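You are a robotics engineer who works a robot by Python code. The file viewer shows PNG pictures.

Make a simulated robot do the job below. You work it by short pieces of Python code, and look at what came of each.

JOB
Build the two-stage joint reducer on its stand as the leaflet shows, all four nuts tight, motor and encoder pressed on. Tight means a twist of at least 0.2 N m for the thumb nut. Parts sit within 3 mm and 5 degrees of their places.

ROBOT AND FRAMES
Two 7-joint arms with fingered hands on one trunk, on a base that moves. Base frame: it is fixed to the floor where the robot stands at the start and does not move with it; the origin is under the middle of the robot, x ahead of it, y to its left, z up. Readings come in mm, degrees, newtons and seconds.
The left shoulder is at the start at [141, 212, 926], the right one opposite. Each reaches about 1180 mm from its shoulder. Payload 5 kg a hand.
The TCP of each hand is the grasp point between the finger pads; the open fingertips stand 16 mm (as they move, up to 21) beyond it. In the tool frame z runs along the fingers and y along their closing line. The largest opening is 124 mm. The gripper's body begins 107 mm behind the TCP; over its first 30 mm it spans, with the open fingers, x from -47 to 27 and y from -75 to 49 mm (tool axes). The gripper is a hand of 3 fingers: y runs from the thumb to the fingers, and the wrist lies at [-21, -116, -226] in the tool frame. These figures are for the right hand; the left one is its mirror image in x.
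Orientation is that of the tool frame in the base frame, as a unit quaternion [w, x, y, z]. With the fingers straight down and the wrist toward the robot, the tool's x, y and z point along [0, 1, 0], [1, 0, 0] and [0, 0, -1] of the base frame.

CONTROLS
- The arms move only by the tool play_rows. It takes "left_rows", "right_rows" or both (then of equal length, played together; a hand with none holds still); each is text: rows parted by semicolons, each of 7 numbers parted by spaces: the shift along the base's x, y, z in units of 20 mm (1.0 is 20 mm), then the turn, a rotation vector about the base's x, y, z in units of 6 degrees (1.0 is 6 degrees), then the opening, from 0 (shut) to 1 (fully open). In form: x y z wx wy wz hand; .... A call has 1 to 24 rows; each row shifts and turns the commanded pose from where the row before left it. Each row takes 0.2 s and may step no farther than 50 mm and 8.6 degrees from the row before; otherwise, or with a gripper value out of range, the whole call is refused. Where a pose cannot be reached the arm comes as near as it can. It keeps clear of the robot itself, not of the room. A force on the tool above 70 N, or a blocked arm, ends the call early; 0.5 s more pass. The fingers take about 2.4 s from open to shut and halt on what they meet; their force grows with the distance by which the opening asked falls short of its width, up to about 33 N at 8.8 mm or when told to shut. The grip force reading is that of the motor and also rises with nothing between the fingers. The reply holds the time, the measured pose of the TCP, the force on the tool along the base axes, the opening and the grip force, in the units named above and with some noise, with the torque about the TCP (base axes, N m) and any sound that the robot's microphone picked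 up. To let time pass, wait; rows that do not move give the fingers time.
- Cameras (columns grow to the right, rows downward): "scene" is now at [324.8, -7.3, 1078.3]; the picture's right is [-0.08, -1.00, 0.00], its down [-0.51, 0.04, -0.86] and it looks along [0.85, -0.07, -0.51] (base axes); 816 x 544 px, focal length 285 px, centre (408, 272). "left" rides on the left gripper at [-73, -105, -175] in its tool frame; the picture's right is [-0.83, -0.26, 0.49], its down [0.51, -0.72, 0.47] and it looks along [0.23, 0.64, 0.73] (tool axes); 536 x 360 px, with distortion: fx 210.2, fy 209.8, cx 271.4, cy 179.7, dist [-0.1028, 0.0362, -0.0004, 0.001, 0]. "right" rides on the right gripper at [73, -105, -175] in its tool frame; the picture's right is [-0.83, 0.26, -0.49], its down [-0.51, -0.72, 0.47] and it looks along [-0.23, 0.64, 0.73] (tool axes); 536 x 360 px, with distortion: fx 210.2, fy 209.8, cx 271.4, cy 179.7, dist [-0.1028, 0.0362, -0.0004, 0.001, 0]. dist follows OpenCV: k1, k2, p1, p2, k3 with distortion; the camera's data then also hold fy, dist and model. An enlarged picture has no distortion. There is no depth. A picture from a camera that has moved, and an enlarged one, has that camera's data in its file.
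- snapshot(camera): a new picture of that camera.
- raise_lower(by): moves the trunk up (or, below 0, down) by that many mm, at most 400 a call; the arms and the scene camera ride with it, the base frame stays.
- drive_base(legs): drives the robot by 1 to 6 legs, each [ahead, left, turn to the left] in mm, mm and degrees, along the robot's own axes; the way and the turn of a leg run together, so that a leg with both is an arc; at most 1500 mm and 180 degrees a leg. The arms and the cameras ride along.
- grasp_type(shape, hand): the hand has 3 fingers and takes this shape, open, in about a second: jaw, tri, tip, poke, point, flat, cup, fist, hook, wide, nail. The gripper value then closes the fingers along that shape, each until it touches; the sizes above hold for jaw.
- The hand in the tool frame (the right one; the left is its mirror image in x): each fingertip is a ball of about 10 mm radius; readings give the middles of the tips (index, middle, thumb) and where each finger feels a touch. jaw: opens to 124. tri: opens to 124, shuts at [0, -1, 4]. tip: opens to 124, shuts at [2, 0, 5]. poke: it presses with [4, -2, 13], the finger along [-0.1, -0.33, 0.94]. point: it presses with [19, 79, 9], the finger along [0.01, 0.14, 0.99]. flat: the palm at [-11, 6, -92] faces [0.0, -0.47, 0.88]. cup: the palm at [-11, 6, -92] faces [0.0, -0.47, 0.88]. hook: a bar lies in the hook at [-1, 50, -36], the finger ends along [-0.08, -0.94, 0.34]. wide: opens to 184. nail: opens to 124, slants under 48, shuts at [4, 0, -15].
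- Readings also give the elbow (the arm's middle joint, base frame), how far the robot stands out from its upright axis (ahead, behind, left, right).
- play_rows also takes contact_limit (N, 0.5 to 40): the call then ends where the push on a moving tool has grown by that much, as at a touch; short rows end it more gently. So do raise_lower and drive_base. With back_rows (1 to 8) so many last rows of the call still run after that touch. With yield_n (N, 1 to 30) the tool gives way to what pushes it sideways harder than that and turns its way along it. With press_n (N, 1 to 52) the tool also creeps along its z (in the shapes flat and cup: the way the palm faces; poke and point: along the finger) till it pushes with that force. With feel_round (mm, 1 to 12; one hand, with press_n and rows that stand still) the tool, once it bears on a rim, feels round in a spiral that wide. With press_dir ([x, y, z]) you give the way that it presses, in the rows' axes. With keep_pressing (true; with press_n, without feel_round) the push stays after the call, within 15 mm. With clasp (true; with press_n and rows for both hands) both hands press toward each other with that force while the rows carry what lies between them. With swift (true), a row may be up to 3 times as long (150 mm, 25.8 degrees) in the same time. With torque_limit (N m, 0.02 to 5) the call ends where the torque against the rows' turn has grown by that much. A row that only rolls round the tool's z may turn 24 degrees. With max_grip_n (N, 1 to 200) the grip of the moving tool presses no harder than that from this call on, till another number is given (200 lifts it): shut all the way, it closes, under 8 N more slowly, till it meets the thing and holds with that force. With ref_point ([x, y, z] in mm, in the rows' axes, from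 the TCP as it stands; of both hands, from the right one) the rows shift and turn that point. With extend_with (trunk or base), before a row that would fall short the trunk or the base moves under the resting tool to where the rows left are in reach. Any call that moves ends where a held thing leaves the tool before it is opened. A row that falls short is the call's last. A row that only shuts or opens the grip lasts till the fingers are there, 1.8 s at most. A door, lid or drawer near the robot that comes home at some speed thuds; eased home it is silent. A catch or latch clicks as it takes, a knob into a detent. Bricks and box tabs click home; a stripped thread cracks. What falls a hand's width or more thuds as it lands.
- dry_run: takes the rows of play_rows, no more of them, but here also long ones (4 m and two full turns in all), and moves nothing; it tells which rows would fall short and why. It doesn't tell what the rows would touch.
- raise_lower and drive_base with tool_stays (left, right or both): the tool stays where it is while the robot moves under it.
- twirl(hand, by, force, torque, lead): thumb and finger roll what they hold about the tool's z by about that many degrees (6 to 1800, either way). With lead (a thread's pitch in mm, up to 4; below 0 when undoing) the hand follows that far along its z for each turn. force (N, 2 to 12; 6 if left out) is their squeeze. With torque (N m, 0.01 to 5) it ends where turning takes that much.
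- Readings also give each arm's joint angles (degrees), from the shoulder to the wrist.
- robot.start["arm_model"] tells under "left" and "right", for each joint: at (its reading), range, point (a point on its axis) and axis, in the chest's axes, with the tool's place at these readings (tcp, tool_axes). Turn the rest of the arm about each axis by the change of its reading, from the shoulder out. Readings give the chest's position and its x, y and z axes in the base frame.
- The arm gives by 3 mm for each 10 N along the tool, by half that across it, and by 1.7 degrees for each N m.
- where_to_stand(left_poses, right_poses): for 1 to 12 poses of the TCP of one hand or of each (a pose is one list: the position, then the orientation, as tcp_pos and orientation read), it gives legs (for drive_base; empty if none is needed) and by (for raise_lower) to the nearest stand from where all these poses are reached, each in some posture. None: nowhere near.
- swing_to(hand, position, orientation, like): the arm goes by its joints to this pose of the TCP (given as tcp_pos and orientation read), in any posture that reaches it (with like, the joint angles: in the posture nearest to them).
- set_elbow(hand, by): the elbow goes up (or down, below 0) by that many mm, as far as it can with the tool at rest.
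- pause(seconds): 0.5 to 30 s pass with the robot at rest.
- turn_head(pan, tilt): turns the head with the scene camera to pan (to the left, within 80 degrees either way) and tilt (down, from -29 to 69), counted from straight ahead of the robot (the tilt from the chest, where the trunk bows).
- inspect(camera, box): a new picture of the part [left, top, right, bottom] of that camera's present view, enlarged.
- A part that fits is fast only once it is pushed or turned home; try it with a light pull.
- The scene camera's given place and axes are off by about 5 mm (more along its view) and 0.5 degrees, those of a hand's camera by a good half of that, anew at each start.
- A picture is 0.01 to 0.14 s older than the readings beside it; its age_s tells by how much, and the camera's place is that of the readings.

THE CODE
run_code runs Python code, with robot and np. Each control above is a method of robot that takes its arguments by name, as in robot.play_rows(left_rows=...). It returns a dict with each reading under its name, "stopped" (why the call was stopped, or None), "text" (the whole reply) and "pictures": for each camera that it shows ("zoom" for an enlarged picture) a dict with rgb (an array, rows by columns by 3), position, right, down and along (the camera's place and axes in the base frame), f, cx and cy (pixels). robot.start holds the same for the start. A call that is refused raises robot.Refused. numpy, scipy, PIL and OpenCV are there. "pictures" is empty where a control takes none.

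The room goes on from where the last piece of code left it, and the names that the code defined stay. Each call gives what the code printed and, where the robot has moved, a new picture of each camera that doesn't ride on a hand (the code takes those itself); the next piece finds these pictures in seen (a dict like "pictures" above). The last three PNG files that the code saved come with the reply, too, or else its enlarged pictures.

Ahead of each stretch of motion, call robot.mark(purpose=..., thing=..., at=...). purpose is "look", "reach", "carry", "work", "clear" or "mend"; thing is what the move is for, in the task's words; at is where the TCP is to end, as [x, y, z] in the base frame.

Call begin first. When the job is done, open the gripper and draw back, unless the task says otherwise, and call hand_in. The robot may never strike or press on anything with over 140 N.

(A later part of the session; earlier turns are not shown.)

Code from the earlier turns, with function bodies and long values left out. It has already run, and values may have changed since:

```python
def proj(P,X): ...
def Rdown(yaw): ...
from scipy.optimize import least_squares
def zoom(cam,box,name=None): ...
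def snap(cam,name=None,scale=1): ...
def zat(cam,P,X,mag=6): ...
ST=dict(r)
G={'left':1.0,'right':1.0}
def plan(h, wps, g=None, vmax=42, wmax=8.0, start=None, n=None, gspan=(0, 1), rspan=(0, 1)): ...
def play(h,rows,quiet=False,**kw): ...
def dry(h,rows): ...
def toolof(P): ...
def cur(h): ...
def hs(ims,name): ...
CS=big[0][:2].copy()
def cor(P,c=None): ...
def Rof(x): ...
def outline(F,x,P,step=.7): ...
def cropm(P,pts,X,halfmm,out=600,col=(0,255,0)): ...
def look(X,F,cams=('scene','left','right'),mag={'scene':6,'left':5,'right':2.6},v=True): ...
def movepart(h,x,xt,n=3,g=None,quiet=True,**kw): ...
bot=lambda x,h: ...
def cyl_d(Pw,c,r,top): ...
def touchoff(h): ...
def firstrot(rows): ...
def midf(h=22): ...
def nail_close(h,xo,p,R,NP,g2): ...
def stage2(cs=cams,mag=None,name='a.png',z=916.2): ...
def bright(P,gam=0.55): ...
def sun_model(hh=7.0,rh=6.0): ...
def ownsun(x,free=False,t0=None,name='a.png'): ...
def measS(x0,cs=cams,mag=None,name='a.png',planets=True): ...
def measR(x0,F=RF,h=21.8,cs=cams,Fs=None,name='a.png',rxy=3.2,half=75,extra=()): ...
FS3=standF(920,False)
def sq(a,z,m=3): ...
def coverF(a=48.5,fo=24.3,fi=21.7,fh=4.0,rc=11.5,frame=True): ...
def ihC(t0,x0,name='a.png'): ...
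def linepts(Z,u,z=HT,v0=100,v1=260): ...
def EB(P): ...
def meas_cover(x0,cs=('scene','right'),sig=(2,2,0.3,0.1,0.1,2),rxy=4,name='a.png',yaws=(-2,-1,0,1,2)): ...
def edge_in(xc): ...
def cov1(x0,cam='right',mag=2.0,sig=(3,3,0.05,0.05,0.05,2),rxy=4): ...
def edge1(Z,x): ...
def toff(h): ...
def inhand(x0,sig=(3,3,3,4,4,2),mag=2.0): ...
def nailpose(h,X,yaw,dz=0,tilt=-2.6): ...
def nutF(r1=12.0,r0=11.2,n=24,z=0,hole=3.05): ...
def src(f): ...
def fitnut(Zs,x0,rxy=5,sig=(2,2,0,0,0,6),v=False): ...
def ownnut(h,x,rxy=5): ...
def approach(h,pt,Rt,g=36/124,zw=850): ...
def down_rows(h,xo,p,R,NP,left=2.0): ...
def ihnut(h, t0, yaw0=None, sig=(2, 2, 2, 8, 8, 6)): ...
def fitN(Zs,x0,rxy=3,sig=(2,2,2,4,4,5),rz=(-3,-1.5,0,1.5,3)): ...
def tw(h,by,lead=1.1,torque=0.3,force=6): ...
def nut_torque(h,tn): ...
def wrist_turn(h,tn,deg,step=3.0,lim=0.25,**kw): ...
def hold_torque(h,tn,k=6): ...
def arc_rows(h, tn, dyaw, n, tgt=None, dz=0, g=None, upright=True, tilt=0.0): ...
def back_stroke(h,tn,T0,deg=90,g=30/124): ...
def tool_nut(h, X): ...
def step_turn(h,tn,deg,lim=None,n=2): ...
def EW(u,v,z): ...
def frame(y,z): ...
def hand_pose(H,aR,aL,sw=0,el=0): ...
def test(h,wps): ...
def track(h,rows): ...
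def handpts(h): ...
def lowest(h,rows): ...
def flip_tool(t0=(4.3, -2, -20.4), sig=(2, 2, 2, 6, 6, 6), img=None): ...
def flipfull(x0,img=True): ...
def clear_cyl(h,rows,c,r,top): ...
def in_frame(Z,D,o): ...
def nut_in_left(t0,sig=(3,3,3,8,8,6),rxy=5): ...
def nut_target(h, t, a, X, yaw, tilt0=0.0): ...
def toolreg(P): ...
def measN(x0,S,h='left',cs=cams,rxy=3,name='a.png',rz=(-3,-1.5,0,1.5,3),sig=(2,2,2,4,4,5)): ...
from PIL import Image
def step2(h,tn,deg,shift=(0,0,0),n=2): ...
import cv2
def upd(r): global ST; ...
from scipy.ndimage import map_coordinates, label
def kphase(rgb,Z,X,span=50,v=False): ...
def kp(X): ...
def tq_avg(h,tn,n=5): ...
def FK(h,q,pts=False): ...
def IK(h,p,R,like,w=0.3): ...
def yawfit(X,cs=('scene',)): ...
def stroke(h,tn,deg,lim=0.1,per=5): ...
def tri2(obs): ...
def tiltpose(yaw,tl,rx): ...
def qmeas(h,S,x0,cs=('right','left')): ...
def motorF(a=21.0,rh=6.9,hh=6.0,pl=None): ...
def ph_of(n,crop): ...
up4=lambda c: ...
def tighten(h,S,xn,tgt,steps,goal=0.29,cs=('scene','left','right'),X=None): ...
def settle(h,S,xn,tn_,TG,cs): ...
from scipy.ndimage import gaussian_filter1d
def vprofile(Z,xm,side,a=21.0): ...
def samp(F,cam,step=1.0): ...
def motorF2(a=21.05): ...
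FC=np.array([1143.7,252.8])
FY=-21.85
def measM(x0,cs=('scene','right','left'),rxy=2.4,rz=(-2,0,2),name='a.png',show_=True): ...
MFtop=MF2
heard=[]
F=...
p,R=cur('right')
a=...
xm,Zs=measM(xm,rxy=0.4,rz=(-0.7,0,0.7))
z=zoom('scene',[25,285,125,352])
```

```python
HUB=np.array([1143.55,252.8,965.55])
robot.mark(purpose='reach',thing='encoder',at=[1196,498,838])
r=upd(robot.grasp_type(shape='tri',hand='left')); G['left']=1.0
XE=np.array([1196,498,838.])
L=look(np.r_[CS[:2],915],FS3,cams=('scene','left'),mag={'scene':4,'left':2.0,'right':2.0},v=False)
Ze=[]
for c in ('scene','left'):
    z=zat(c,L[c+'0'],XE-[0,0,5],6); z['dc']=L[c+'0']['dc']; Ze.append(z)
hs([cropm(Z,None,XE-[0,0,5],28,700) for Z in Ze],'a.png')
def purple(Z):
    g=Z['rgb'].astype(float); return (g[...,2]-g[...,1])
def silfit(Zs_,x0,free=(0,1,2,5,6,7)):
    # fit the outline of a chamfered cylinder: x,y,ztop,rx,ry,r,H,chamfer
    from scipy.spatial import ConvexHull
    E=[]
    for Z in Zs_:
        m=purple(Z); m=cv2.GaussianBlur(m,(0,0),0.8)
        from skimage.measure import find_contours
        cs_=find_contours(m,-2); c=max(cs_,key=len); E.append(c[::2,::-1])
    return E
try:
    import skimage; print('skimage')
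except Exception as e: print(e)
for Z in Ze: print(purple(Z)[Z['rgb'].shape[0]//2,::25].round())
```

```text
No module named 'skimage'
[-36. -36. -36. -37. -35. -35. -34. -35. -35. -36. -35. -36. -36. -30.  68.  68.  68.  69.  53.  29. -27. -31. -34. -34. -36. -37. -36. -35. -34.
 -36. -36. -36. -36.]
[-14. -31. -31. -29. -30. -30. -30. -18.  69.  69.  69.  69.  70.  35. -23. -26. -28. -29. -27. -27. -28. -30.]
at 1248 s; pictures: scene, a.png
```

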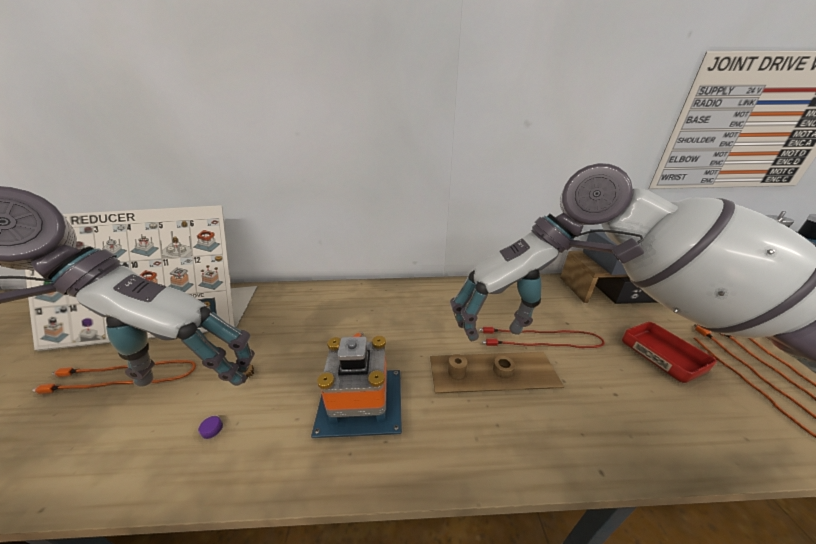

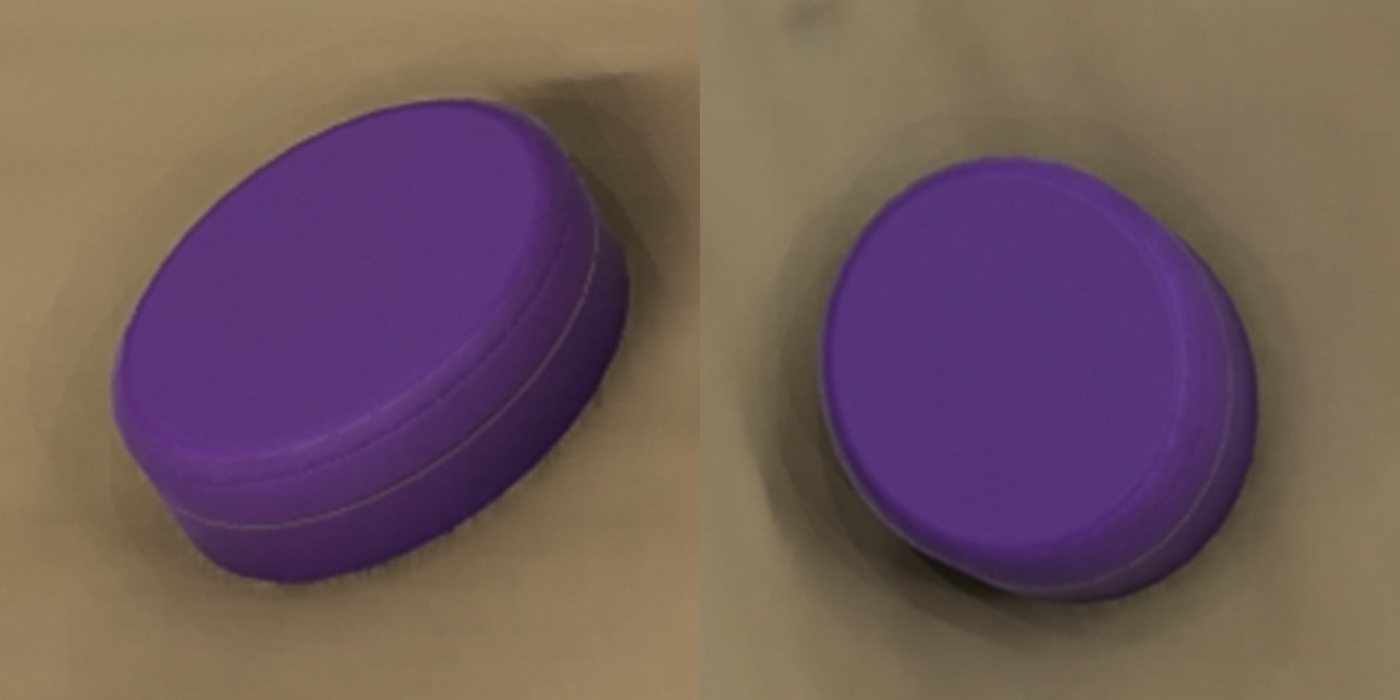

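```python
from scipy.spatial import ConvexHull
def pcontour(Z,k=3):
    g=Z['rgb'].astype(np.float32); m=(g[...,2]-g[...,1])/(g.sum(2)+30)   # purple-ness
    m=cv2.resize(cv2.GaussianBlur(m,(0,0),0.7),None,fx=k,fy=k,interpolation=cv2.INTER_CUBIC)
    g2=cv2.resize(g[...,0]-g[...,1],None,fx=k,fy=k)
    b=((m>0.075)&(g2>4)).astype(np.uint8); n,lb,st,_=cv2.connectedComponentsWithStats(b)
    keep_=[i for i in range(1,n) if st[i,4]>400*k]
    b=np.isin(lb,keep_).astype(np.uint8)
    cs_,_=cv2.findContours(b,cv2.RETR_EXTERNAL,cv2.CHAIN_APPROX_NONE)
    c=np.vstack([x[:,0,:] for x in cs_]).astype(float); return ((c+0.5)/k-0.5)[::6]
def encpts(r,H,f=2.2):
    th=np.radians(np.arange(0,360,4)); out=[]
    for rr,z in [(r-f+f*np.sin(a),-f+f*np.cos(a)) for a in np.radians([0,22,45,68,90])]+[(r,-H)]:
        out.append(np.c_[rr*np.cos(th),rr*np.sin(th),np.full_like(th,z)])
    return np.vstack(out)
def hull_d(Q,x,dims,E):
    uv=proj(Q,encpts(*dims)@Rof(x).T+x[:3]); h=ConvexHull(uv); eq=h.equations
    mm=((x[:3]-Q['position'])@Q['along'])/Q['f']
    return (E@eq[:,:2].T+eq[:,2]).max(1)*mm, uv[h.vertices]
def fitE(Zs_,x0,dims,sig=(3,3,3,0,0),dsig=(0,0),v=True):
    Qs=[cor(Z) for Z in Zs_]; Es=[pcontour(Z) for Z in Zs_]
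    y0=np.r_[x0[:5],dims[:2]].astype(float); s=np.r_[sig,dsig].astype(float); fr=np.where(s>0)[0]; y=y0.copy()
    for sc in (1.5,0.6,0.25,0.15):
        def f(t):
            yy=y.copy(); yy[fr]=t; x=np.r_[yy[:5],0]
            o=np.concatenate([hull_d(Q,x,yy[5:7],E)[0] for Q,E in zip(Qs,Es)])
            o=np.where(o>0,o/sc,np.sign(o)*np.sqrt(np.log1p((o/sc)**2))*0.999); o=np.clip(o,-1.6,4)
            return np.r_[o*0.5,(t-y0[fr])/s[fr]]
        y[fr]=least_squares(f,y[fr],diff_step=None).x
    x=np.r_[y[:5],0]
    if v: print(' enc',x[:5],'dims',y[5:7],[(Q['cam'],int((np.abs(hull_d(Q,x,y[5:7],E)[0])<0.25).sum()),len(E)) for Q,E in zip(Qs,Es)])
    return x,y[5:7]
def encline(x,dims):
    th=np.radians(np.arange(0,360,4)); r,H=dims[:2]
    return np.vstack([np.c_[rr*np.cos(th),rr*np.sin(th),np.full_like(th,z)] for rr,z in ((r-0.65,-0.65),(r,-H))])@Rof(x).T+x[:3]
xe,ED=fitE(Ze,np.r_[1196,498,838,0,0],(16,15),dsig=(2,3))
hs([cropm(Z,encline(xe,ED),xe[:3]-[0,0,5],28,700) for Z in Ze],'a.png')
P0=snap('left'); p,R=toolof(P0); z=zat('left',P0,xe[:3],6)
xo,_=fitE([z],xe,ED,sig=(3,3,3,0,0)); print(R.T@(xo[:3]-p))
```

```text
enc [1198.62  497.57  838.78    0.      0.  ] dims [15.83 15.01] [('scene', 148, 195), ('left', 182, 202)]
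 enc [1197.25  497.77  835.68    0.      0.  ] dims [15.83 15.01] [('left', 180, 202)]
[ -7.24 -15.83 114.93]
at 1248 s; pictures: a.png
```

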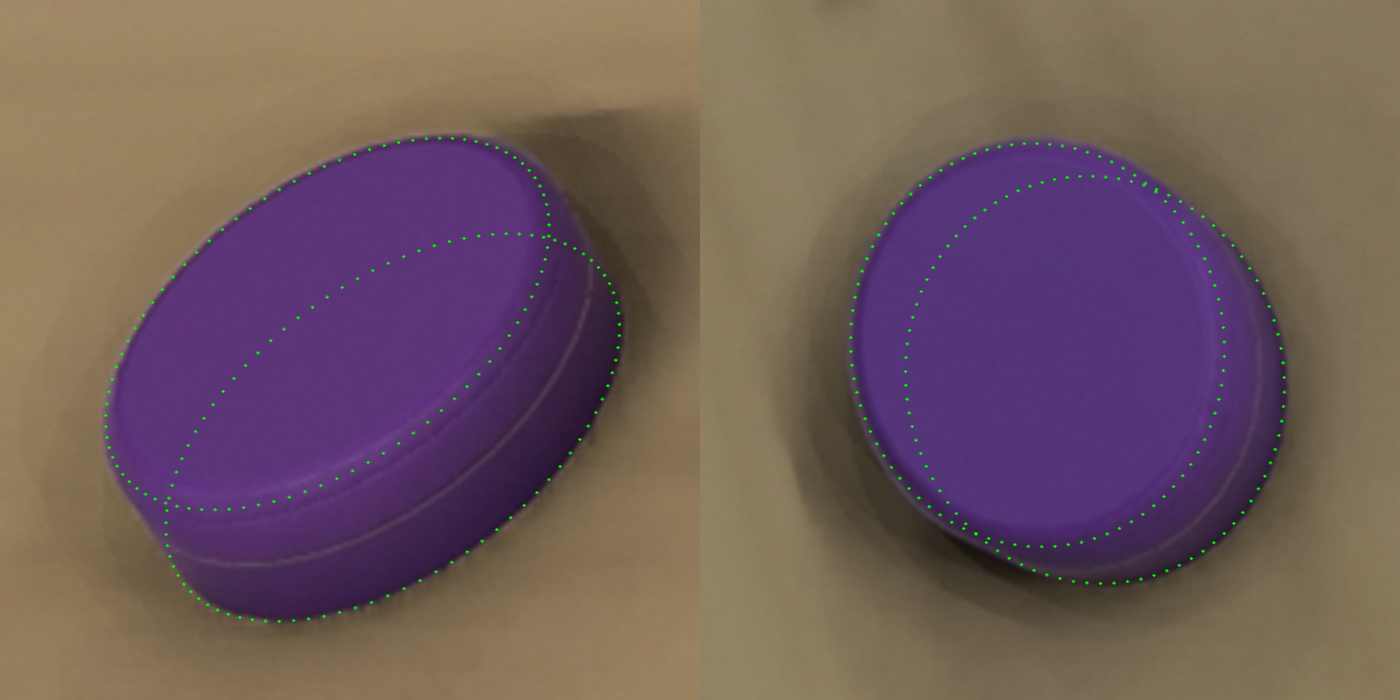

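```python
TE=np.array([0.0,1.2,-2.5]); Re=Rdown(-112)
xo,_=fitE([z],np.r_[xo[:2],837.2,0,0],ED,sig=(3,3,0,0,0))
pg=xo[:3]-Re@TE
a=plan('left',[(pg+[0,0,50],None),(pg+[0,0,14],Re)],g=48/124,start=(p,R),n=8,gspan=(0,0.7))
r=play('left',a)
P0=snap('left'); p,R=toolof(P0); z=zat('left',P0,xo[:3],5)
xo,_=fitE([z],xo,ED,sig=(3,3,2,0,0)); print(R.T@(xo[:3]-p))
hs([cropm(z,encline(xo,ED),xo[:3]-[0,0,5],40,600),cropm(zat('scene',snap('scene'),xe[:3],6),None,xe[:3],55,600)],'a.png')
```

```text
enc [1197.11  498.33  837.2     0.      0.  ] dims [15.83 15.01] [('left', 176, 202)]
t 1249.9 stop: None | pos [1198.6  497.2  849.5] yaw -111.6 z [-0.001, -0.004, -1.0] F [-0.9, -0.1, 0.2] T [-0.01, 0.01, 0.0] w 48.7 gf 0.0
   tips [[-11.6, 34.6, 5.0], [11.1, 34.1, 4.6], [-0.4, -35.1, 2.9]] joints [103.4, 77.3, -75.1, 116.1, 115.8, -66.8, -60.8]
   > left joints allow a turn about the tool's z of: [140.0, -190.0]
 enc [1197.49  497.22  836.99    0.      0.  ] dims [15.83 15.01] [('left', 203, 270)]
[-0.23  0.22 12.43]
at 1250 s; pictures: scene, a.png
```

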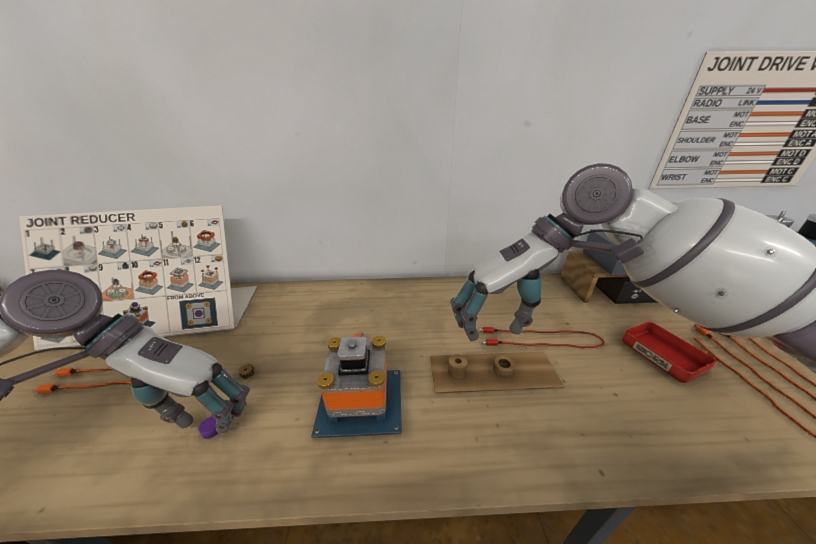

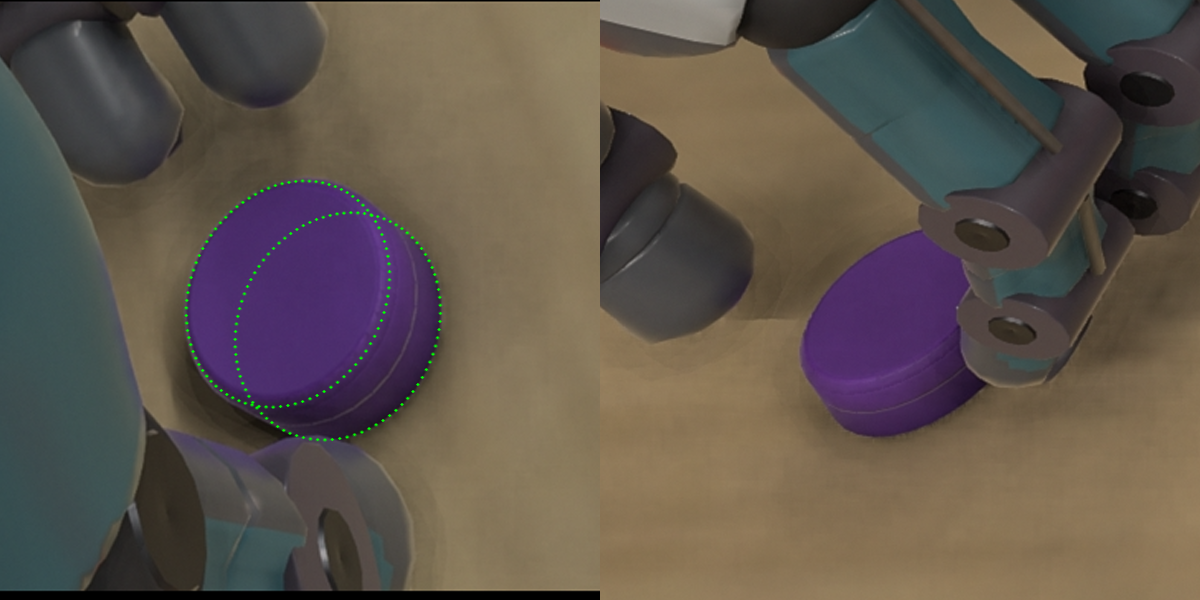

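```python
g=G['left']; d=R@np.array([-0.2,-0.8,0])
r=play('left',[[d[0]/20,d[1]/20,-5/20,0,0,0,g],[0,0,-5/20,0,0,0,g],[0,0,-3/20,0,0,0,g]],quiet=True)
r=play('left',[[0,0,-1/20,0,0,0,g],[0,0,0,0,0,0,g],[0,0,0,0,0,0,g]],press_n=3)
g2=14/124
r=play('left',[[0,0,0,0,0,0,g2]]*3,press_n=3,max_grip_n=10)
P0=snap('left'); p,R=toolof(P0); z=zat('left',P0,xo[:3],5)
xo,_=fitE([z],xo,ED,sig=(3,3,2,0,0)); print(R.T@(xo[:3]-p))
hs([cropm(z,encline(xo,ED),xo[:3]-[0,0,5],40,600),cropm(zat('scene',snap('scene'),xe[:3],6),None,xe[:3],55,600)],'a.png')
```

```text
t 1251.9 stop: None | pos [1199.4  500.2  835.3] yaw -111.6 z [0.001, -0.004, -1.0] F [-0.1, -0.4, 3.6] T [-0.02, 0.08, 0.01] w 47.9 gf 0.0
   tips [[-12.0, 33.2, 4.6], [11.1, 34.1, 4.6], [-0.4, -35.1, 2.9]] joints [102.1, 77.3, -75.3, 115.9, 115.3, -65.8, -61.7]
   > left_mean force: [0.11, 0.07, 3.69]
   > left_touch: [[-18.0, 34.7, 16.1], -, [-4.5, -40.0, 16.2]]
   > right_mean force: [-0.12, 0.22, -0.08]
   > left joints allow a turn about the tool's z of: [140.0, -190.0]
t 1253.2 stop: None | pos [1198.2  499.   837.1] yaw -112.1 z [0.002, -0.0, -1.0] F [0.1, 1.1, 1.3] T [0.08, -0.04, 0.02] w 22.4 gf 10.4
   tips [[-12.9, 18.7, 5.5], [12.2, 19.4, 5.6], [-0.6, -25.5, 4.1]] joints [102.2, 77.2, -75.3, 115.9, 115.1, -66.3, -61.8]
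   > left_mean force: [-0.02, 0.85, 2.95]
   > left_touch: [[-8.6, 11.7, 5.2], [9.3, 13.7, 5.1], [-1.2, -19.9, 6.3]]
   > right_mean force: [-0.2, 0.04, -0.26]
   > left joints allow a turn about the tool's z of: [140.0, -190.0]
 enc [1199.78  502.36  837.75    0.      0.  ] dims [15.83 15.01] [('left', 119, 268)]
[ 0.84 -2.47 -1.86]
at 1253 s; pictures: scene, a.png
```

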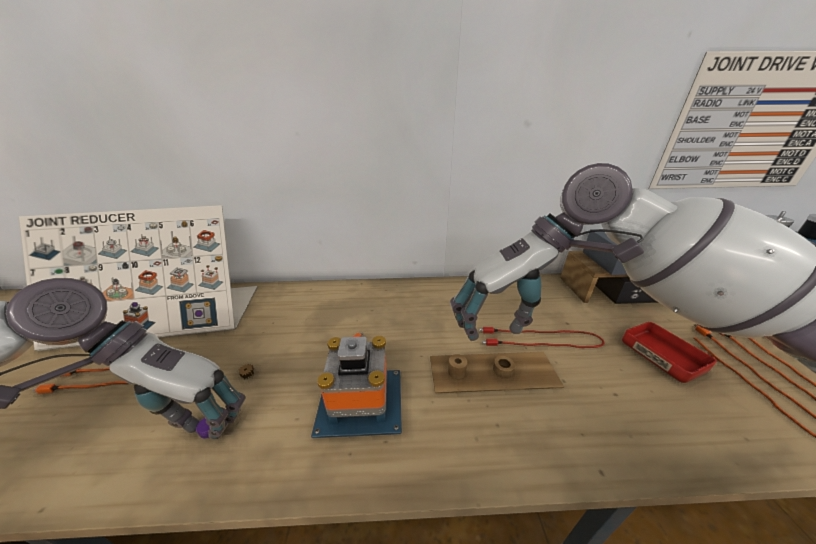

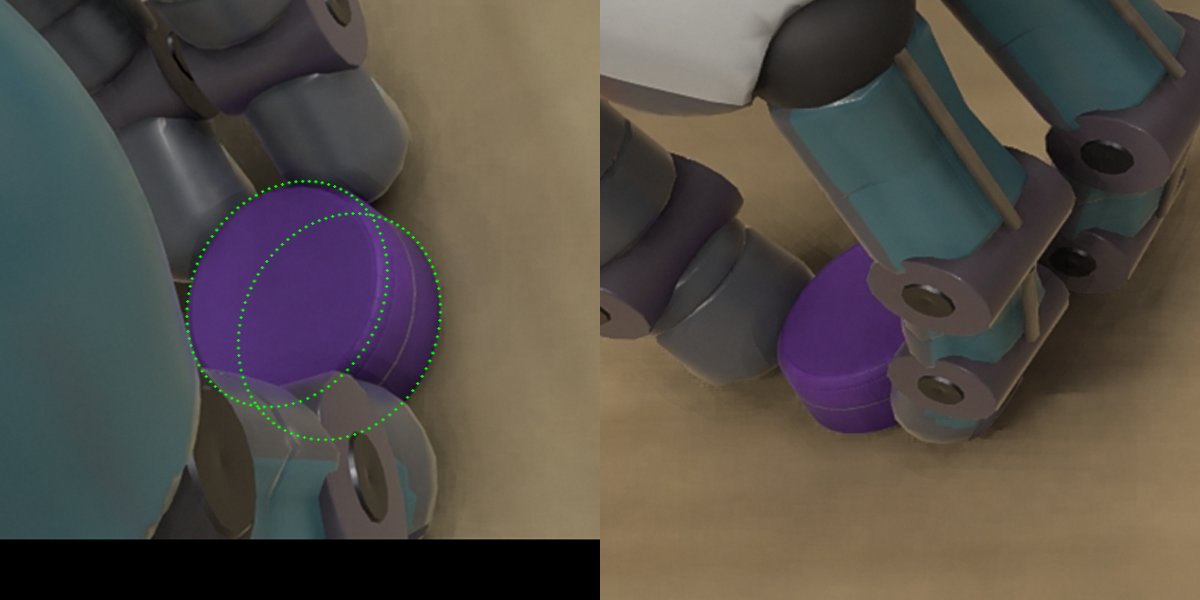

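```python
robot.mark(purpose='carry',thing='encoder to the motor',at=[1143,251,979])
g=G['left']
r=play('left',[[0,0,.15,0,0,0,g],[0,0,.4,0,0,0,g],[0,0,.5,0,0,0,g]])
P0=snap('left'); p,R=toolof(P0); X=p+R@np.array([0.5,-2.3,-1.9]); z=zat('left',P0,X,5)
xo,_=fitE([z],np.r_[X,0,0,0],ED,sig=(2,2,1,2,2)); te=R.T@(xo[:3]-p); print(te)
hs([cropm(z,encline(xo,ED),xo[:3]-[0,0,5],40,600),cropm(zat('scene',snap('scene'),X,6),None,X,55,600)],'a.png')
```

```text
t 1254.3 stop: None | pos [1196.8  499.   856.6] yaw -112.1 z [0.002, -0.0, -1.0] F [-1.4, -0.4, 0.0] T [-0.02, 0.01, 0.01] w 21.9 gf 9.9
   tips [[-12.9, 18.7, 5.5], [12.2, 19.4, 5.6], [-0.6, -25.5, 4.1]] joints [103.2, 77.5, -73.9, 116.5, 116.0, -67.7, -60.6]
   > left_touch: [[-9.0, 12.0, 4.8], [7.7, 13.7, 4.8], [0.0, -15.3, 4.2]]
   > left joints allow a turn about the tool's z of: [140.0, -190.0]
 enc [1196.88  500.88  857.31    0.1    -3.1 ] dims [15.83 15.01] [('left', 145, 236)]
[ 0.79 -2.09 -1.09]
at 1254 s; pictures: scene, a.png
```

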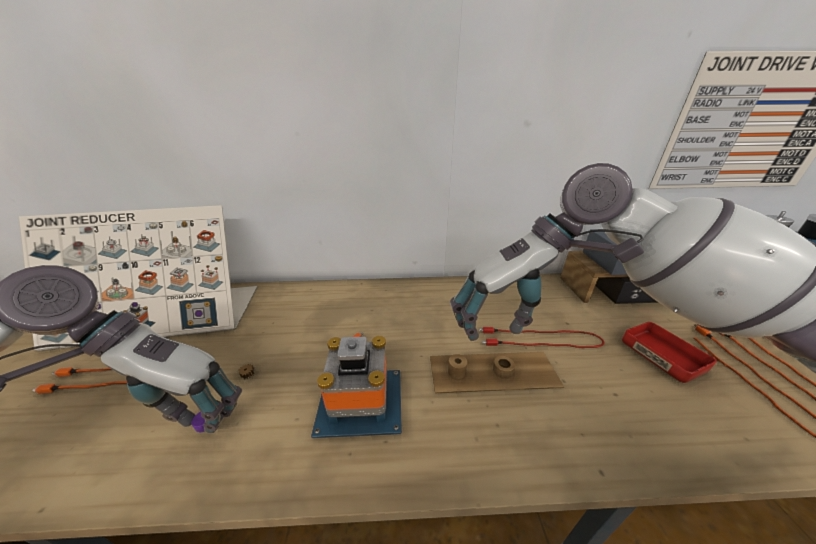

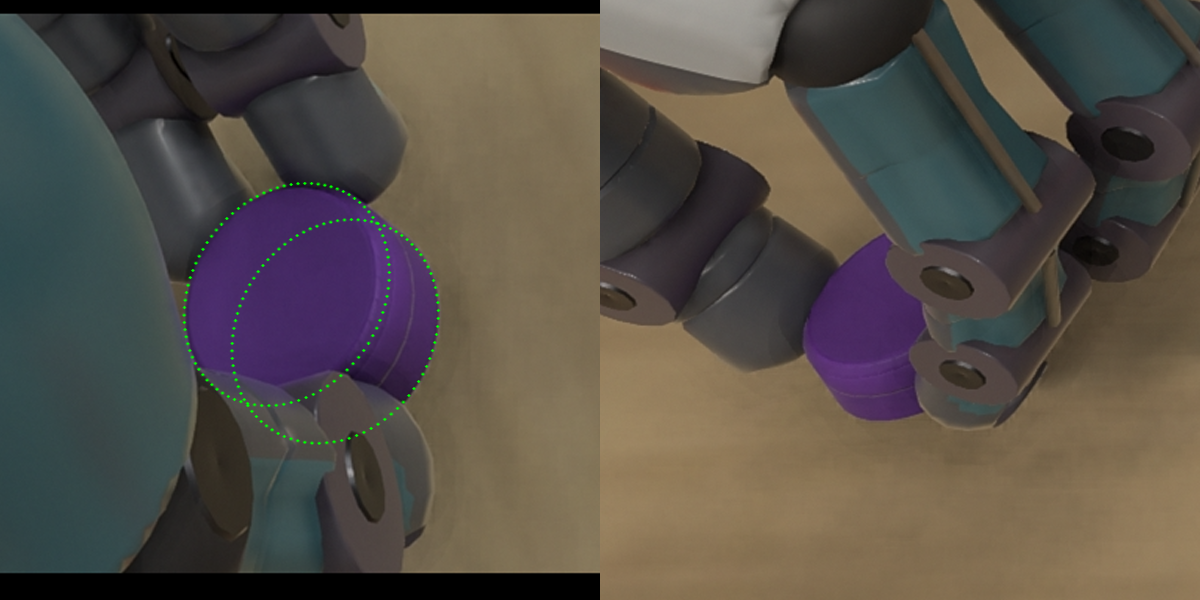

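```python
te=np.array([0.7,-2.3,-1.6])
pt=HUB+[0,0,27]-R@te
a=plan('left',[(p+[-3,-14,50],None),(np.array([1175,410,985]),None),(pt+[8,40,18],None),(pt+[1,5,9],None),(pt,R)],vmax=32)
print(len(a),[np.round(q[0]).tolist() for q in track('left',a)])
def measE(x0,cs=('scene','left','right'),sig=(3,3,2,1.5,1.5),name='a.png'):
    L=look(np.r_[CS[:2],915],FS3,cams=cs,mag={'scene':4,'left':2.0,'right':2.0},v=False); Zs=[]
    for c in cs:
        z=zat(c,L[c+'0'],np.r_[x0[:2],975],{'scene':6,'left':4.0,'right':6}[c]); z['dc']=L[c+'0']['dc']; Zs.append(z)
    # refine each camera on the motor's top, which stands still
    x,_=fitE(Zs,np.array(x0,float),ED,sig=sig)
    b=bot(x,ED[1]); print('screws',[L[c+'0']['nscrew'] for c in cs],'bottom',b,'off',b-HUB)
    hs([cropm(Z,np.vstack([encline(x,ED),outline(MFtop,xmF,Z,1)]),np.r_[x[:2],976],38,640) for Z in Zs],name)
    return x,Zs
xmF=np.r_[HUB,0,0,-23.0]
if dry('left',a):
    r=play('left',a)
    xe,Zs=measE(np.r_[HUB+[0,0,27],0,0,0])
```

```text
16 [[1195.0, 499.0, 860.0], [1195.0, 497.0, 871.0], [1194.0, 492.0, 888.0], [1192.0, 484.0, 909.0], [1189.0, 470.0, 933.0], [1184.0, 451.0, 956.0], [1179.0, 429.0, 975.0], [1174.0, 406.0, 986.0], [1169.0, 382.0, 994.0], [1163.0, 355.0, 1001.0], [1157.0, 327.0, 1006.0], [1152.0, 299.0, 1009.0], [1147.0, 274.0, 1007.0], [1144.0, 258.0, 1001.0], [1142.0, 252.0, 995.0], [1142.0, 251.0, 991.0]]
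t 1257.8 stop: None | pos [1146.9  250.   992. ] yaw -112.1 z [0.002, 0.002, -1.0] F [0.3, 0.3, -0.8] T [0.0, 0.01, -0.03] w 21.9 gf 10.1
   tips [[-12.9, 18.7, 5.5], [12.2, 19.4, 5.6], [-0.6, -25.5, 4.1]] joints [118.1, 49.8, -72.8, 116.9, 108.7, -69.7, -26.3]
   > left_touch: [[-9.3, 11.9, 4.8], [7.3, 13.9, 5.2], [-0.7, -15.8, 3.3]]
   > left joints allow a turn about the tool's z of: [160.0, -190.0]
 enc [1145.7   253.45  995.55    1.58   -4.69] dims [15.83 15.01] [('scene', 67, 190), ('left', 89, 187), ('right', 22, 116)]
screws [3, 3, 2] bottom [1146.92  253.86  980.59] off [ 3.37  1.06 15.04]
at 1258 s; pictures: scene, a.png
```

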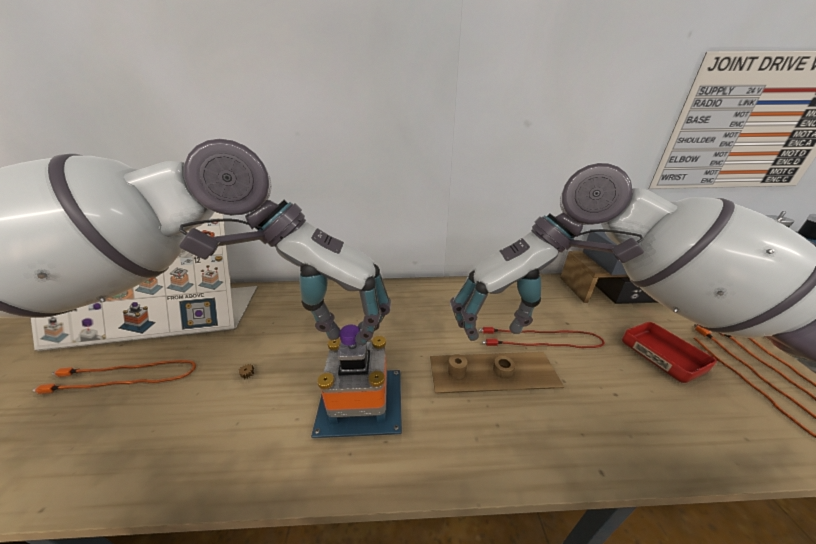

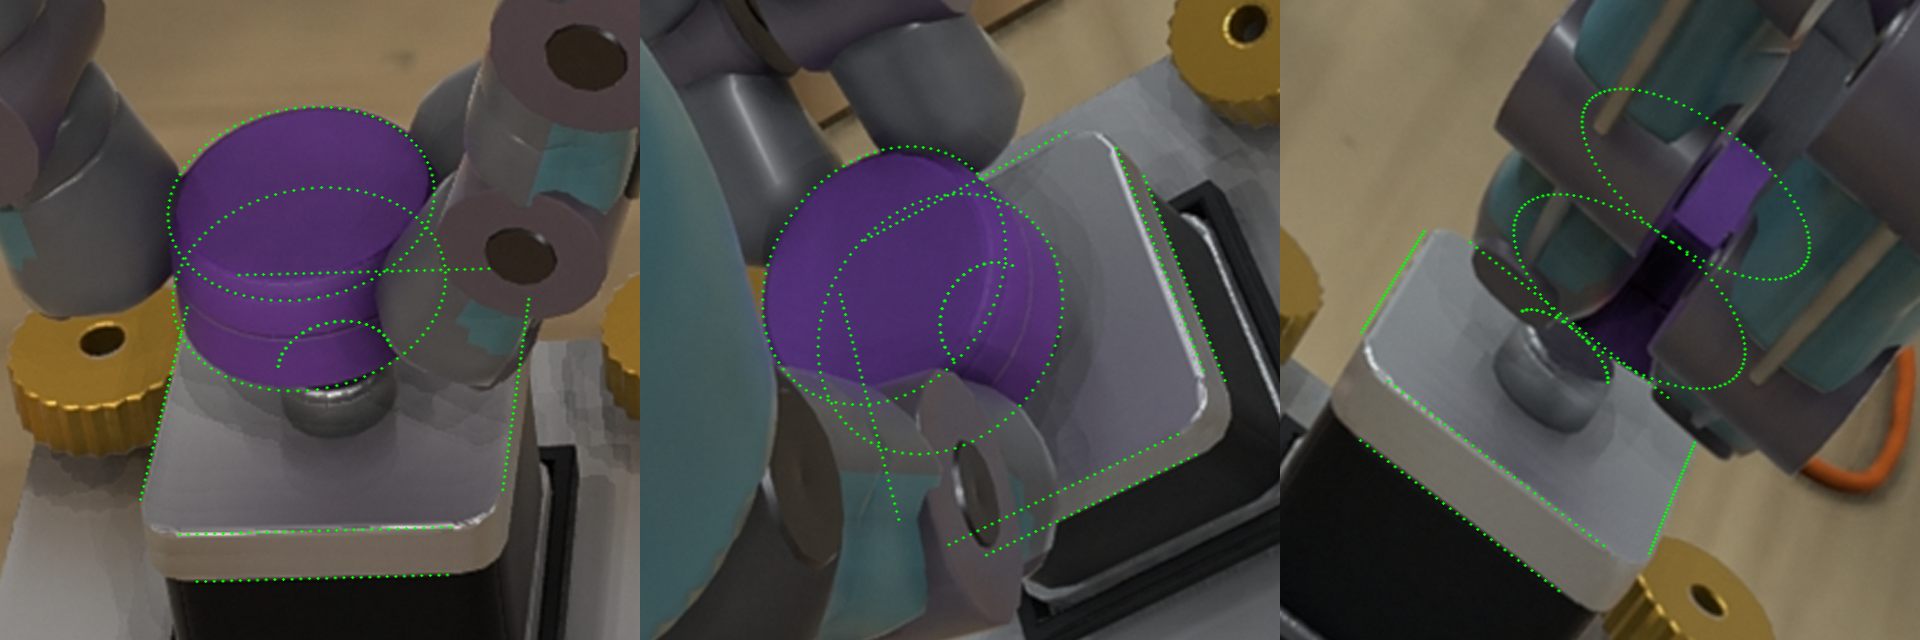

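```python
x1,_=fitE(Zs[:2],np.r_[xe[:3],0,0,0],ED,sig=(3,3,3,0,0))
def seamz(Z,x):
    Q=cor(Z); d=Q['position']-x[:3]; a0=np.arctan2(d[1],d[0]); out=[]
    for da in (-40,-20,0,20,40):
        zs=np.arange(-3,-13,-0.05); pr=[]
        for t in np.radians(np.arange(da-8,da+8.1,2)):
            P_=np.c_[np.full_like(zs,ED[0]*np.cos(a0+t)),np.full_like(zs,ED[0]*np.sin(a0+t)),zs]@Rof(x).T+x[:3]
            uv=proj(Q,P_); pr.append(map_coordinates(Z['rgb'][...,1].astype(float),[uv[:,1],uv[:,0]],order=1))
        s=np.mean(pr,0); s=gaussian_filter1d(s,4)-gaussian_filter1d(s,25); out.append((round(float(zs[np.argmax(s)]),1),round(float(s.max()),1)))
    return out
xe0=np.r_[1198.62,497.57,838.78,0,0,0]
print('bench',[seamz(Z,xe0) for Z in Ze])
print('level',[seamz(Z,x1) for Z in Zs[:2]])
print('tilted',[seamz(Z,xe) for Z in Zs[:2]])
hs([cropm(Z,np.vstack([encline(x1,ED),outline(MFtop,xmF,Z,1)]),np.r_[x1[:2],976],38,640) for Z in Zs],'a.png'); print(bot(x1,15)-HUB)
```

```text
enc [1146.49  253.57  995.43    0.      0.  ] dims [15.83 15.01] [('scene', 85, 190), ('left', 83, 187)]
bench [[(-7.2, 9.5), (-7.4, 8.8), (-7.6, 8.1), (-7.7, 9.2), (-7.7, 10.2)], [(-8.1, 3.9), (-8.0, 6.6), (-8.0, 6.5), (-8.1, 4.9), (-8.2, 2.8)]]
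level [[(-7.2, 6.4), (-7.6, 6.5), (-7.8, 6.5), (-7.9, 3.4), (-7.2, 0.6)], [(-5.2, 0.7), (-12.9, 2.0), (-7.5, 6.7), (-7.4, 6.1), (-7.1, 4.2)]]
tilted [[(-6.5, 7.1), (-6.5, 6.9), (-6.5, 7.0), (-6.5, 3.8), (-10.6, 0.5)], [(-4.8, 1.6), (-12.9, 2.3), (-7.6, 6.1), (-6.8, 5.3), (-5.9, 3.0)]]
[ 2.94  0.77 14.88]
at 1258 s; pictures: a.png
```

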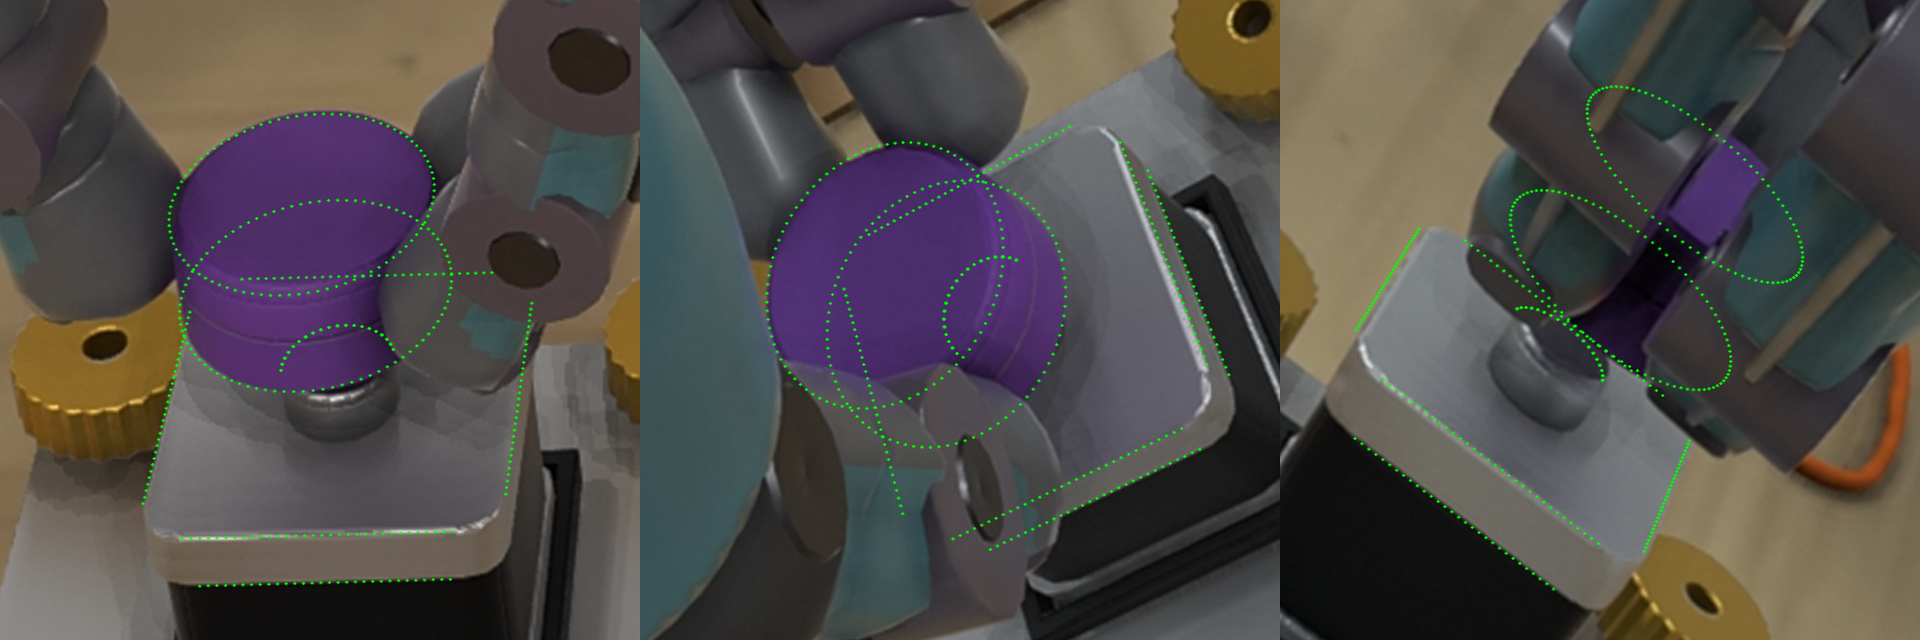

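```python
xt=np.r_[HUB+[0,0,15+8],0,0,0]
r=movepart('left',x1,xt,n=3)
def measE2(x0):
    x,Zs=measE(x0,sig=(3,3,2,0,0)); return x,Zs
_fitE=fitE
def measE(x0,name='a.png',sig=(3,3,2,0,0)):
    cs=('scene','left','right')
    L=look(np.r_[CS[:2],915],FS3,cams=cs,mag={'scene':4,'left':2.0,'right':2.0},v=False); Zs=[]
    for c in cs:
        z=zat(c,L[c+'0'],np.r_[x0[:2],975],{'scene':6,'left':4.0,'right':6}[c]); z['dc']=L[c+'0']['dc']; Zs.append(z)
    x,_=fitE(Zs[:2],np.array(x0,float),ED,sig=sig)
    b=bot(x,ED[1]); print('screws',[L[c+'0']['nscrew'] for c in cs],'bottom',b,'off',b-HUB,'seam',seamz(Zs[0],x))
    hs([cropm(Z,np.vstack([encline(x,ED),outline(MFtop,xmF,Z,1)]),np.r_[x[:2],974],38,640) for Z in Zs],name)
    return x,Zs
xe,Zs=measE(xt)
```

```text
enc [1143.71  252.23  987.62    0.      0.  ] dims [15.83 15.01] [('scene', 83, 194), ('left', 65, 187)]
screws [3, 3, 2] bottom [1143.71  252.23  972.61] off [ 0.16 -0.57  7.06] seam [(-7.6, 7.1), (-7.7, 6.1), (-7.8, 6.6), (-7.8, 3.6), (-6.6, 0.6)]
at 1259 s; pictures: scene, a.png
```

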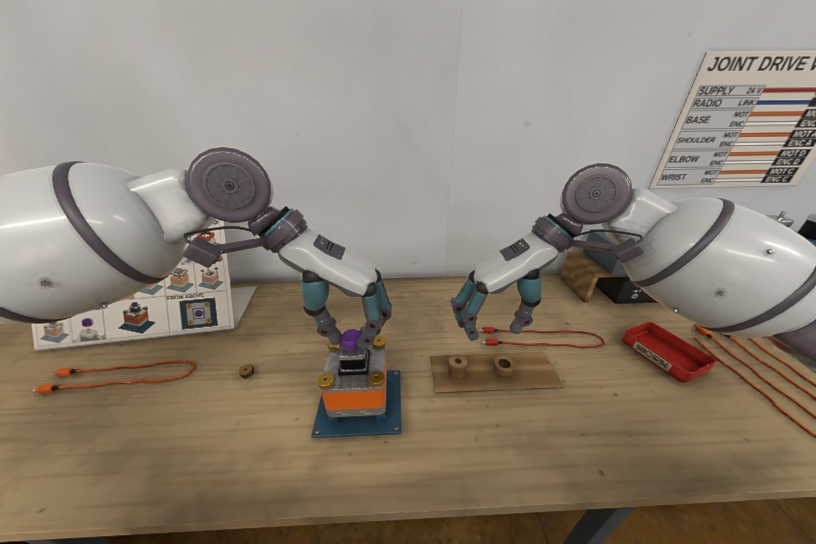

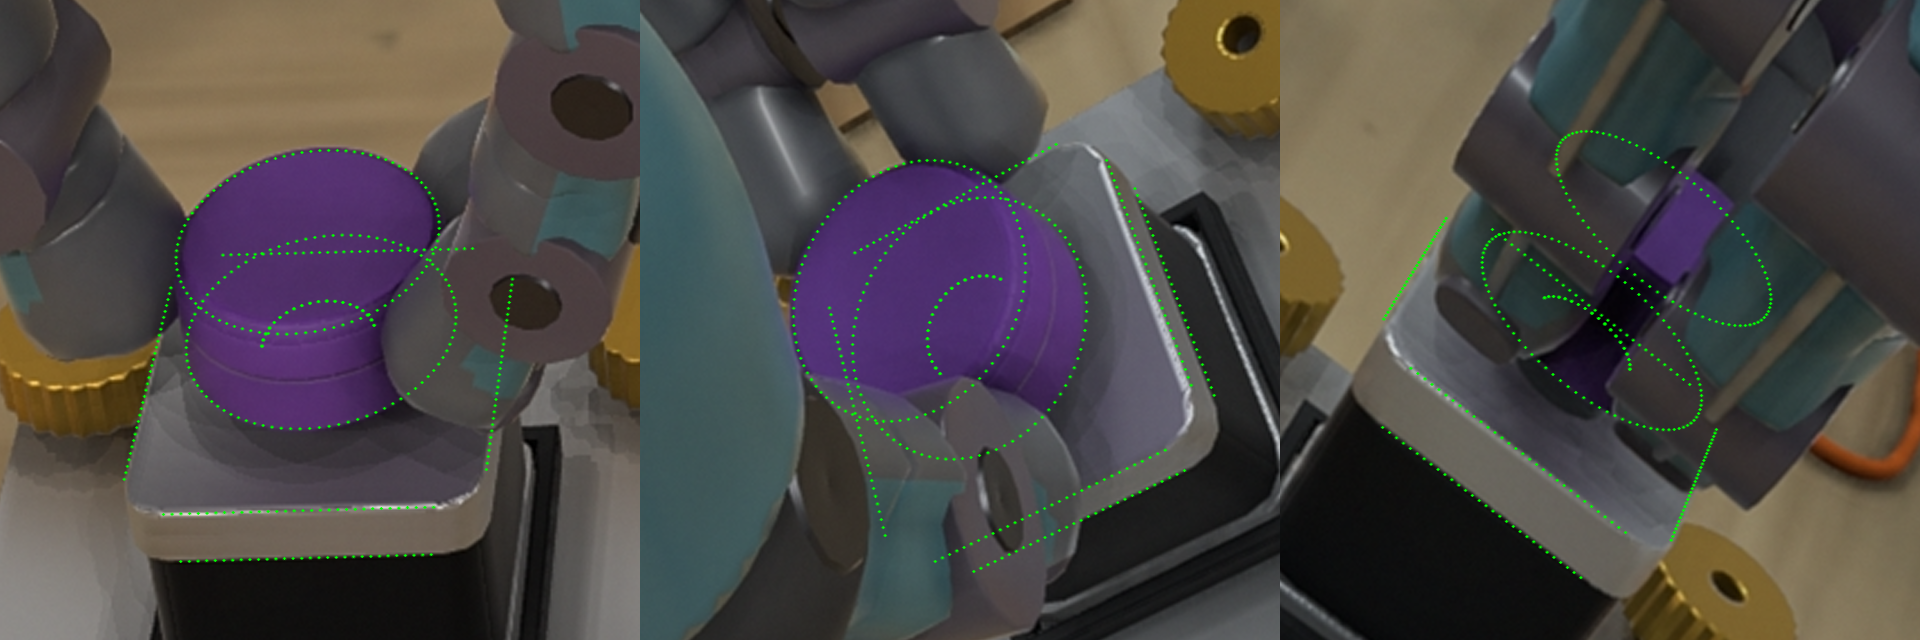

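```python
g=G['left']
r=play('left',[[-0.1/20,0.45/20,-1/20,0,0,0,g],[0,0,-2/20,0,0,0,g],[0,0,-2/20,0,0,0,g],[0,0,-2/20,0,0,0,g]],contact_limit=2.5)
xe,Zs=measE(np.r_[HUB+[0,0,16.5],0,0,0],sig=(2,2,3,0,0))
```

```text
t 1260.3 stop: stopped in row 4 (left hand): the force on the tool changed by as much as was asked; the commanded pose now lies on the row's line, as far along as the tool got | pos [1141.7  250.3  979.2] yaw -112.1 z [0.002, -0.0, -1.0] F [1.2, -1.0, 1.7] T [0.02, 0.0, 0.0] w 21.8 gf 9.5
   tips [[-12.9, 18.7, 5.5], [12.2, 19.4, 5.6], [-0.6, -25.5, 4.1]] joints [117.0, 50.0, -73.0, 117.7, 107.5, -68.9, -26.3]
   > left_touch: [[-9.3, 11.4, 4.6], [7.8, 13.9, 4.9], [-2.2, -16.4, 4.7]]
   > left joints allow a turn about the tool's z of: [160.0, -190.0]
   > stopped in row 4 (left hand): the force on the tool changed by as much as was asked; the commanded pose now lies on the row's line, as far along as the tool got
 enc [1143.26  253.07  982.22    0.      0.  ] dims [15.83 15.01] [('scene', 69, 259), ('left', 82, 190)]
screws [3, 3, 2] bottom [1143.26  253.07  967.21] off [-0.29  0.27  1.66] seam [(-7.4, 6.3), (-7.8, 6.5), (-8.0, 5.8), (-8.1, 3.5), (-6.3, 0.8)]
at 1260 s; pictures: scene, a.png
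```

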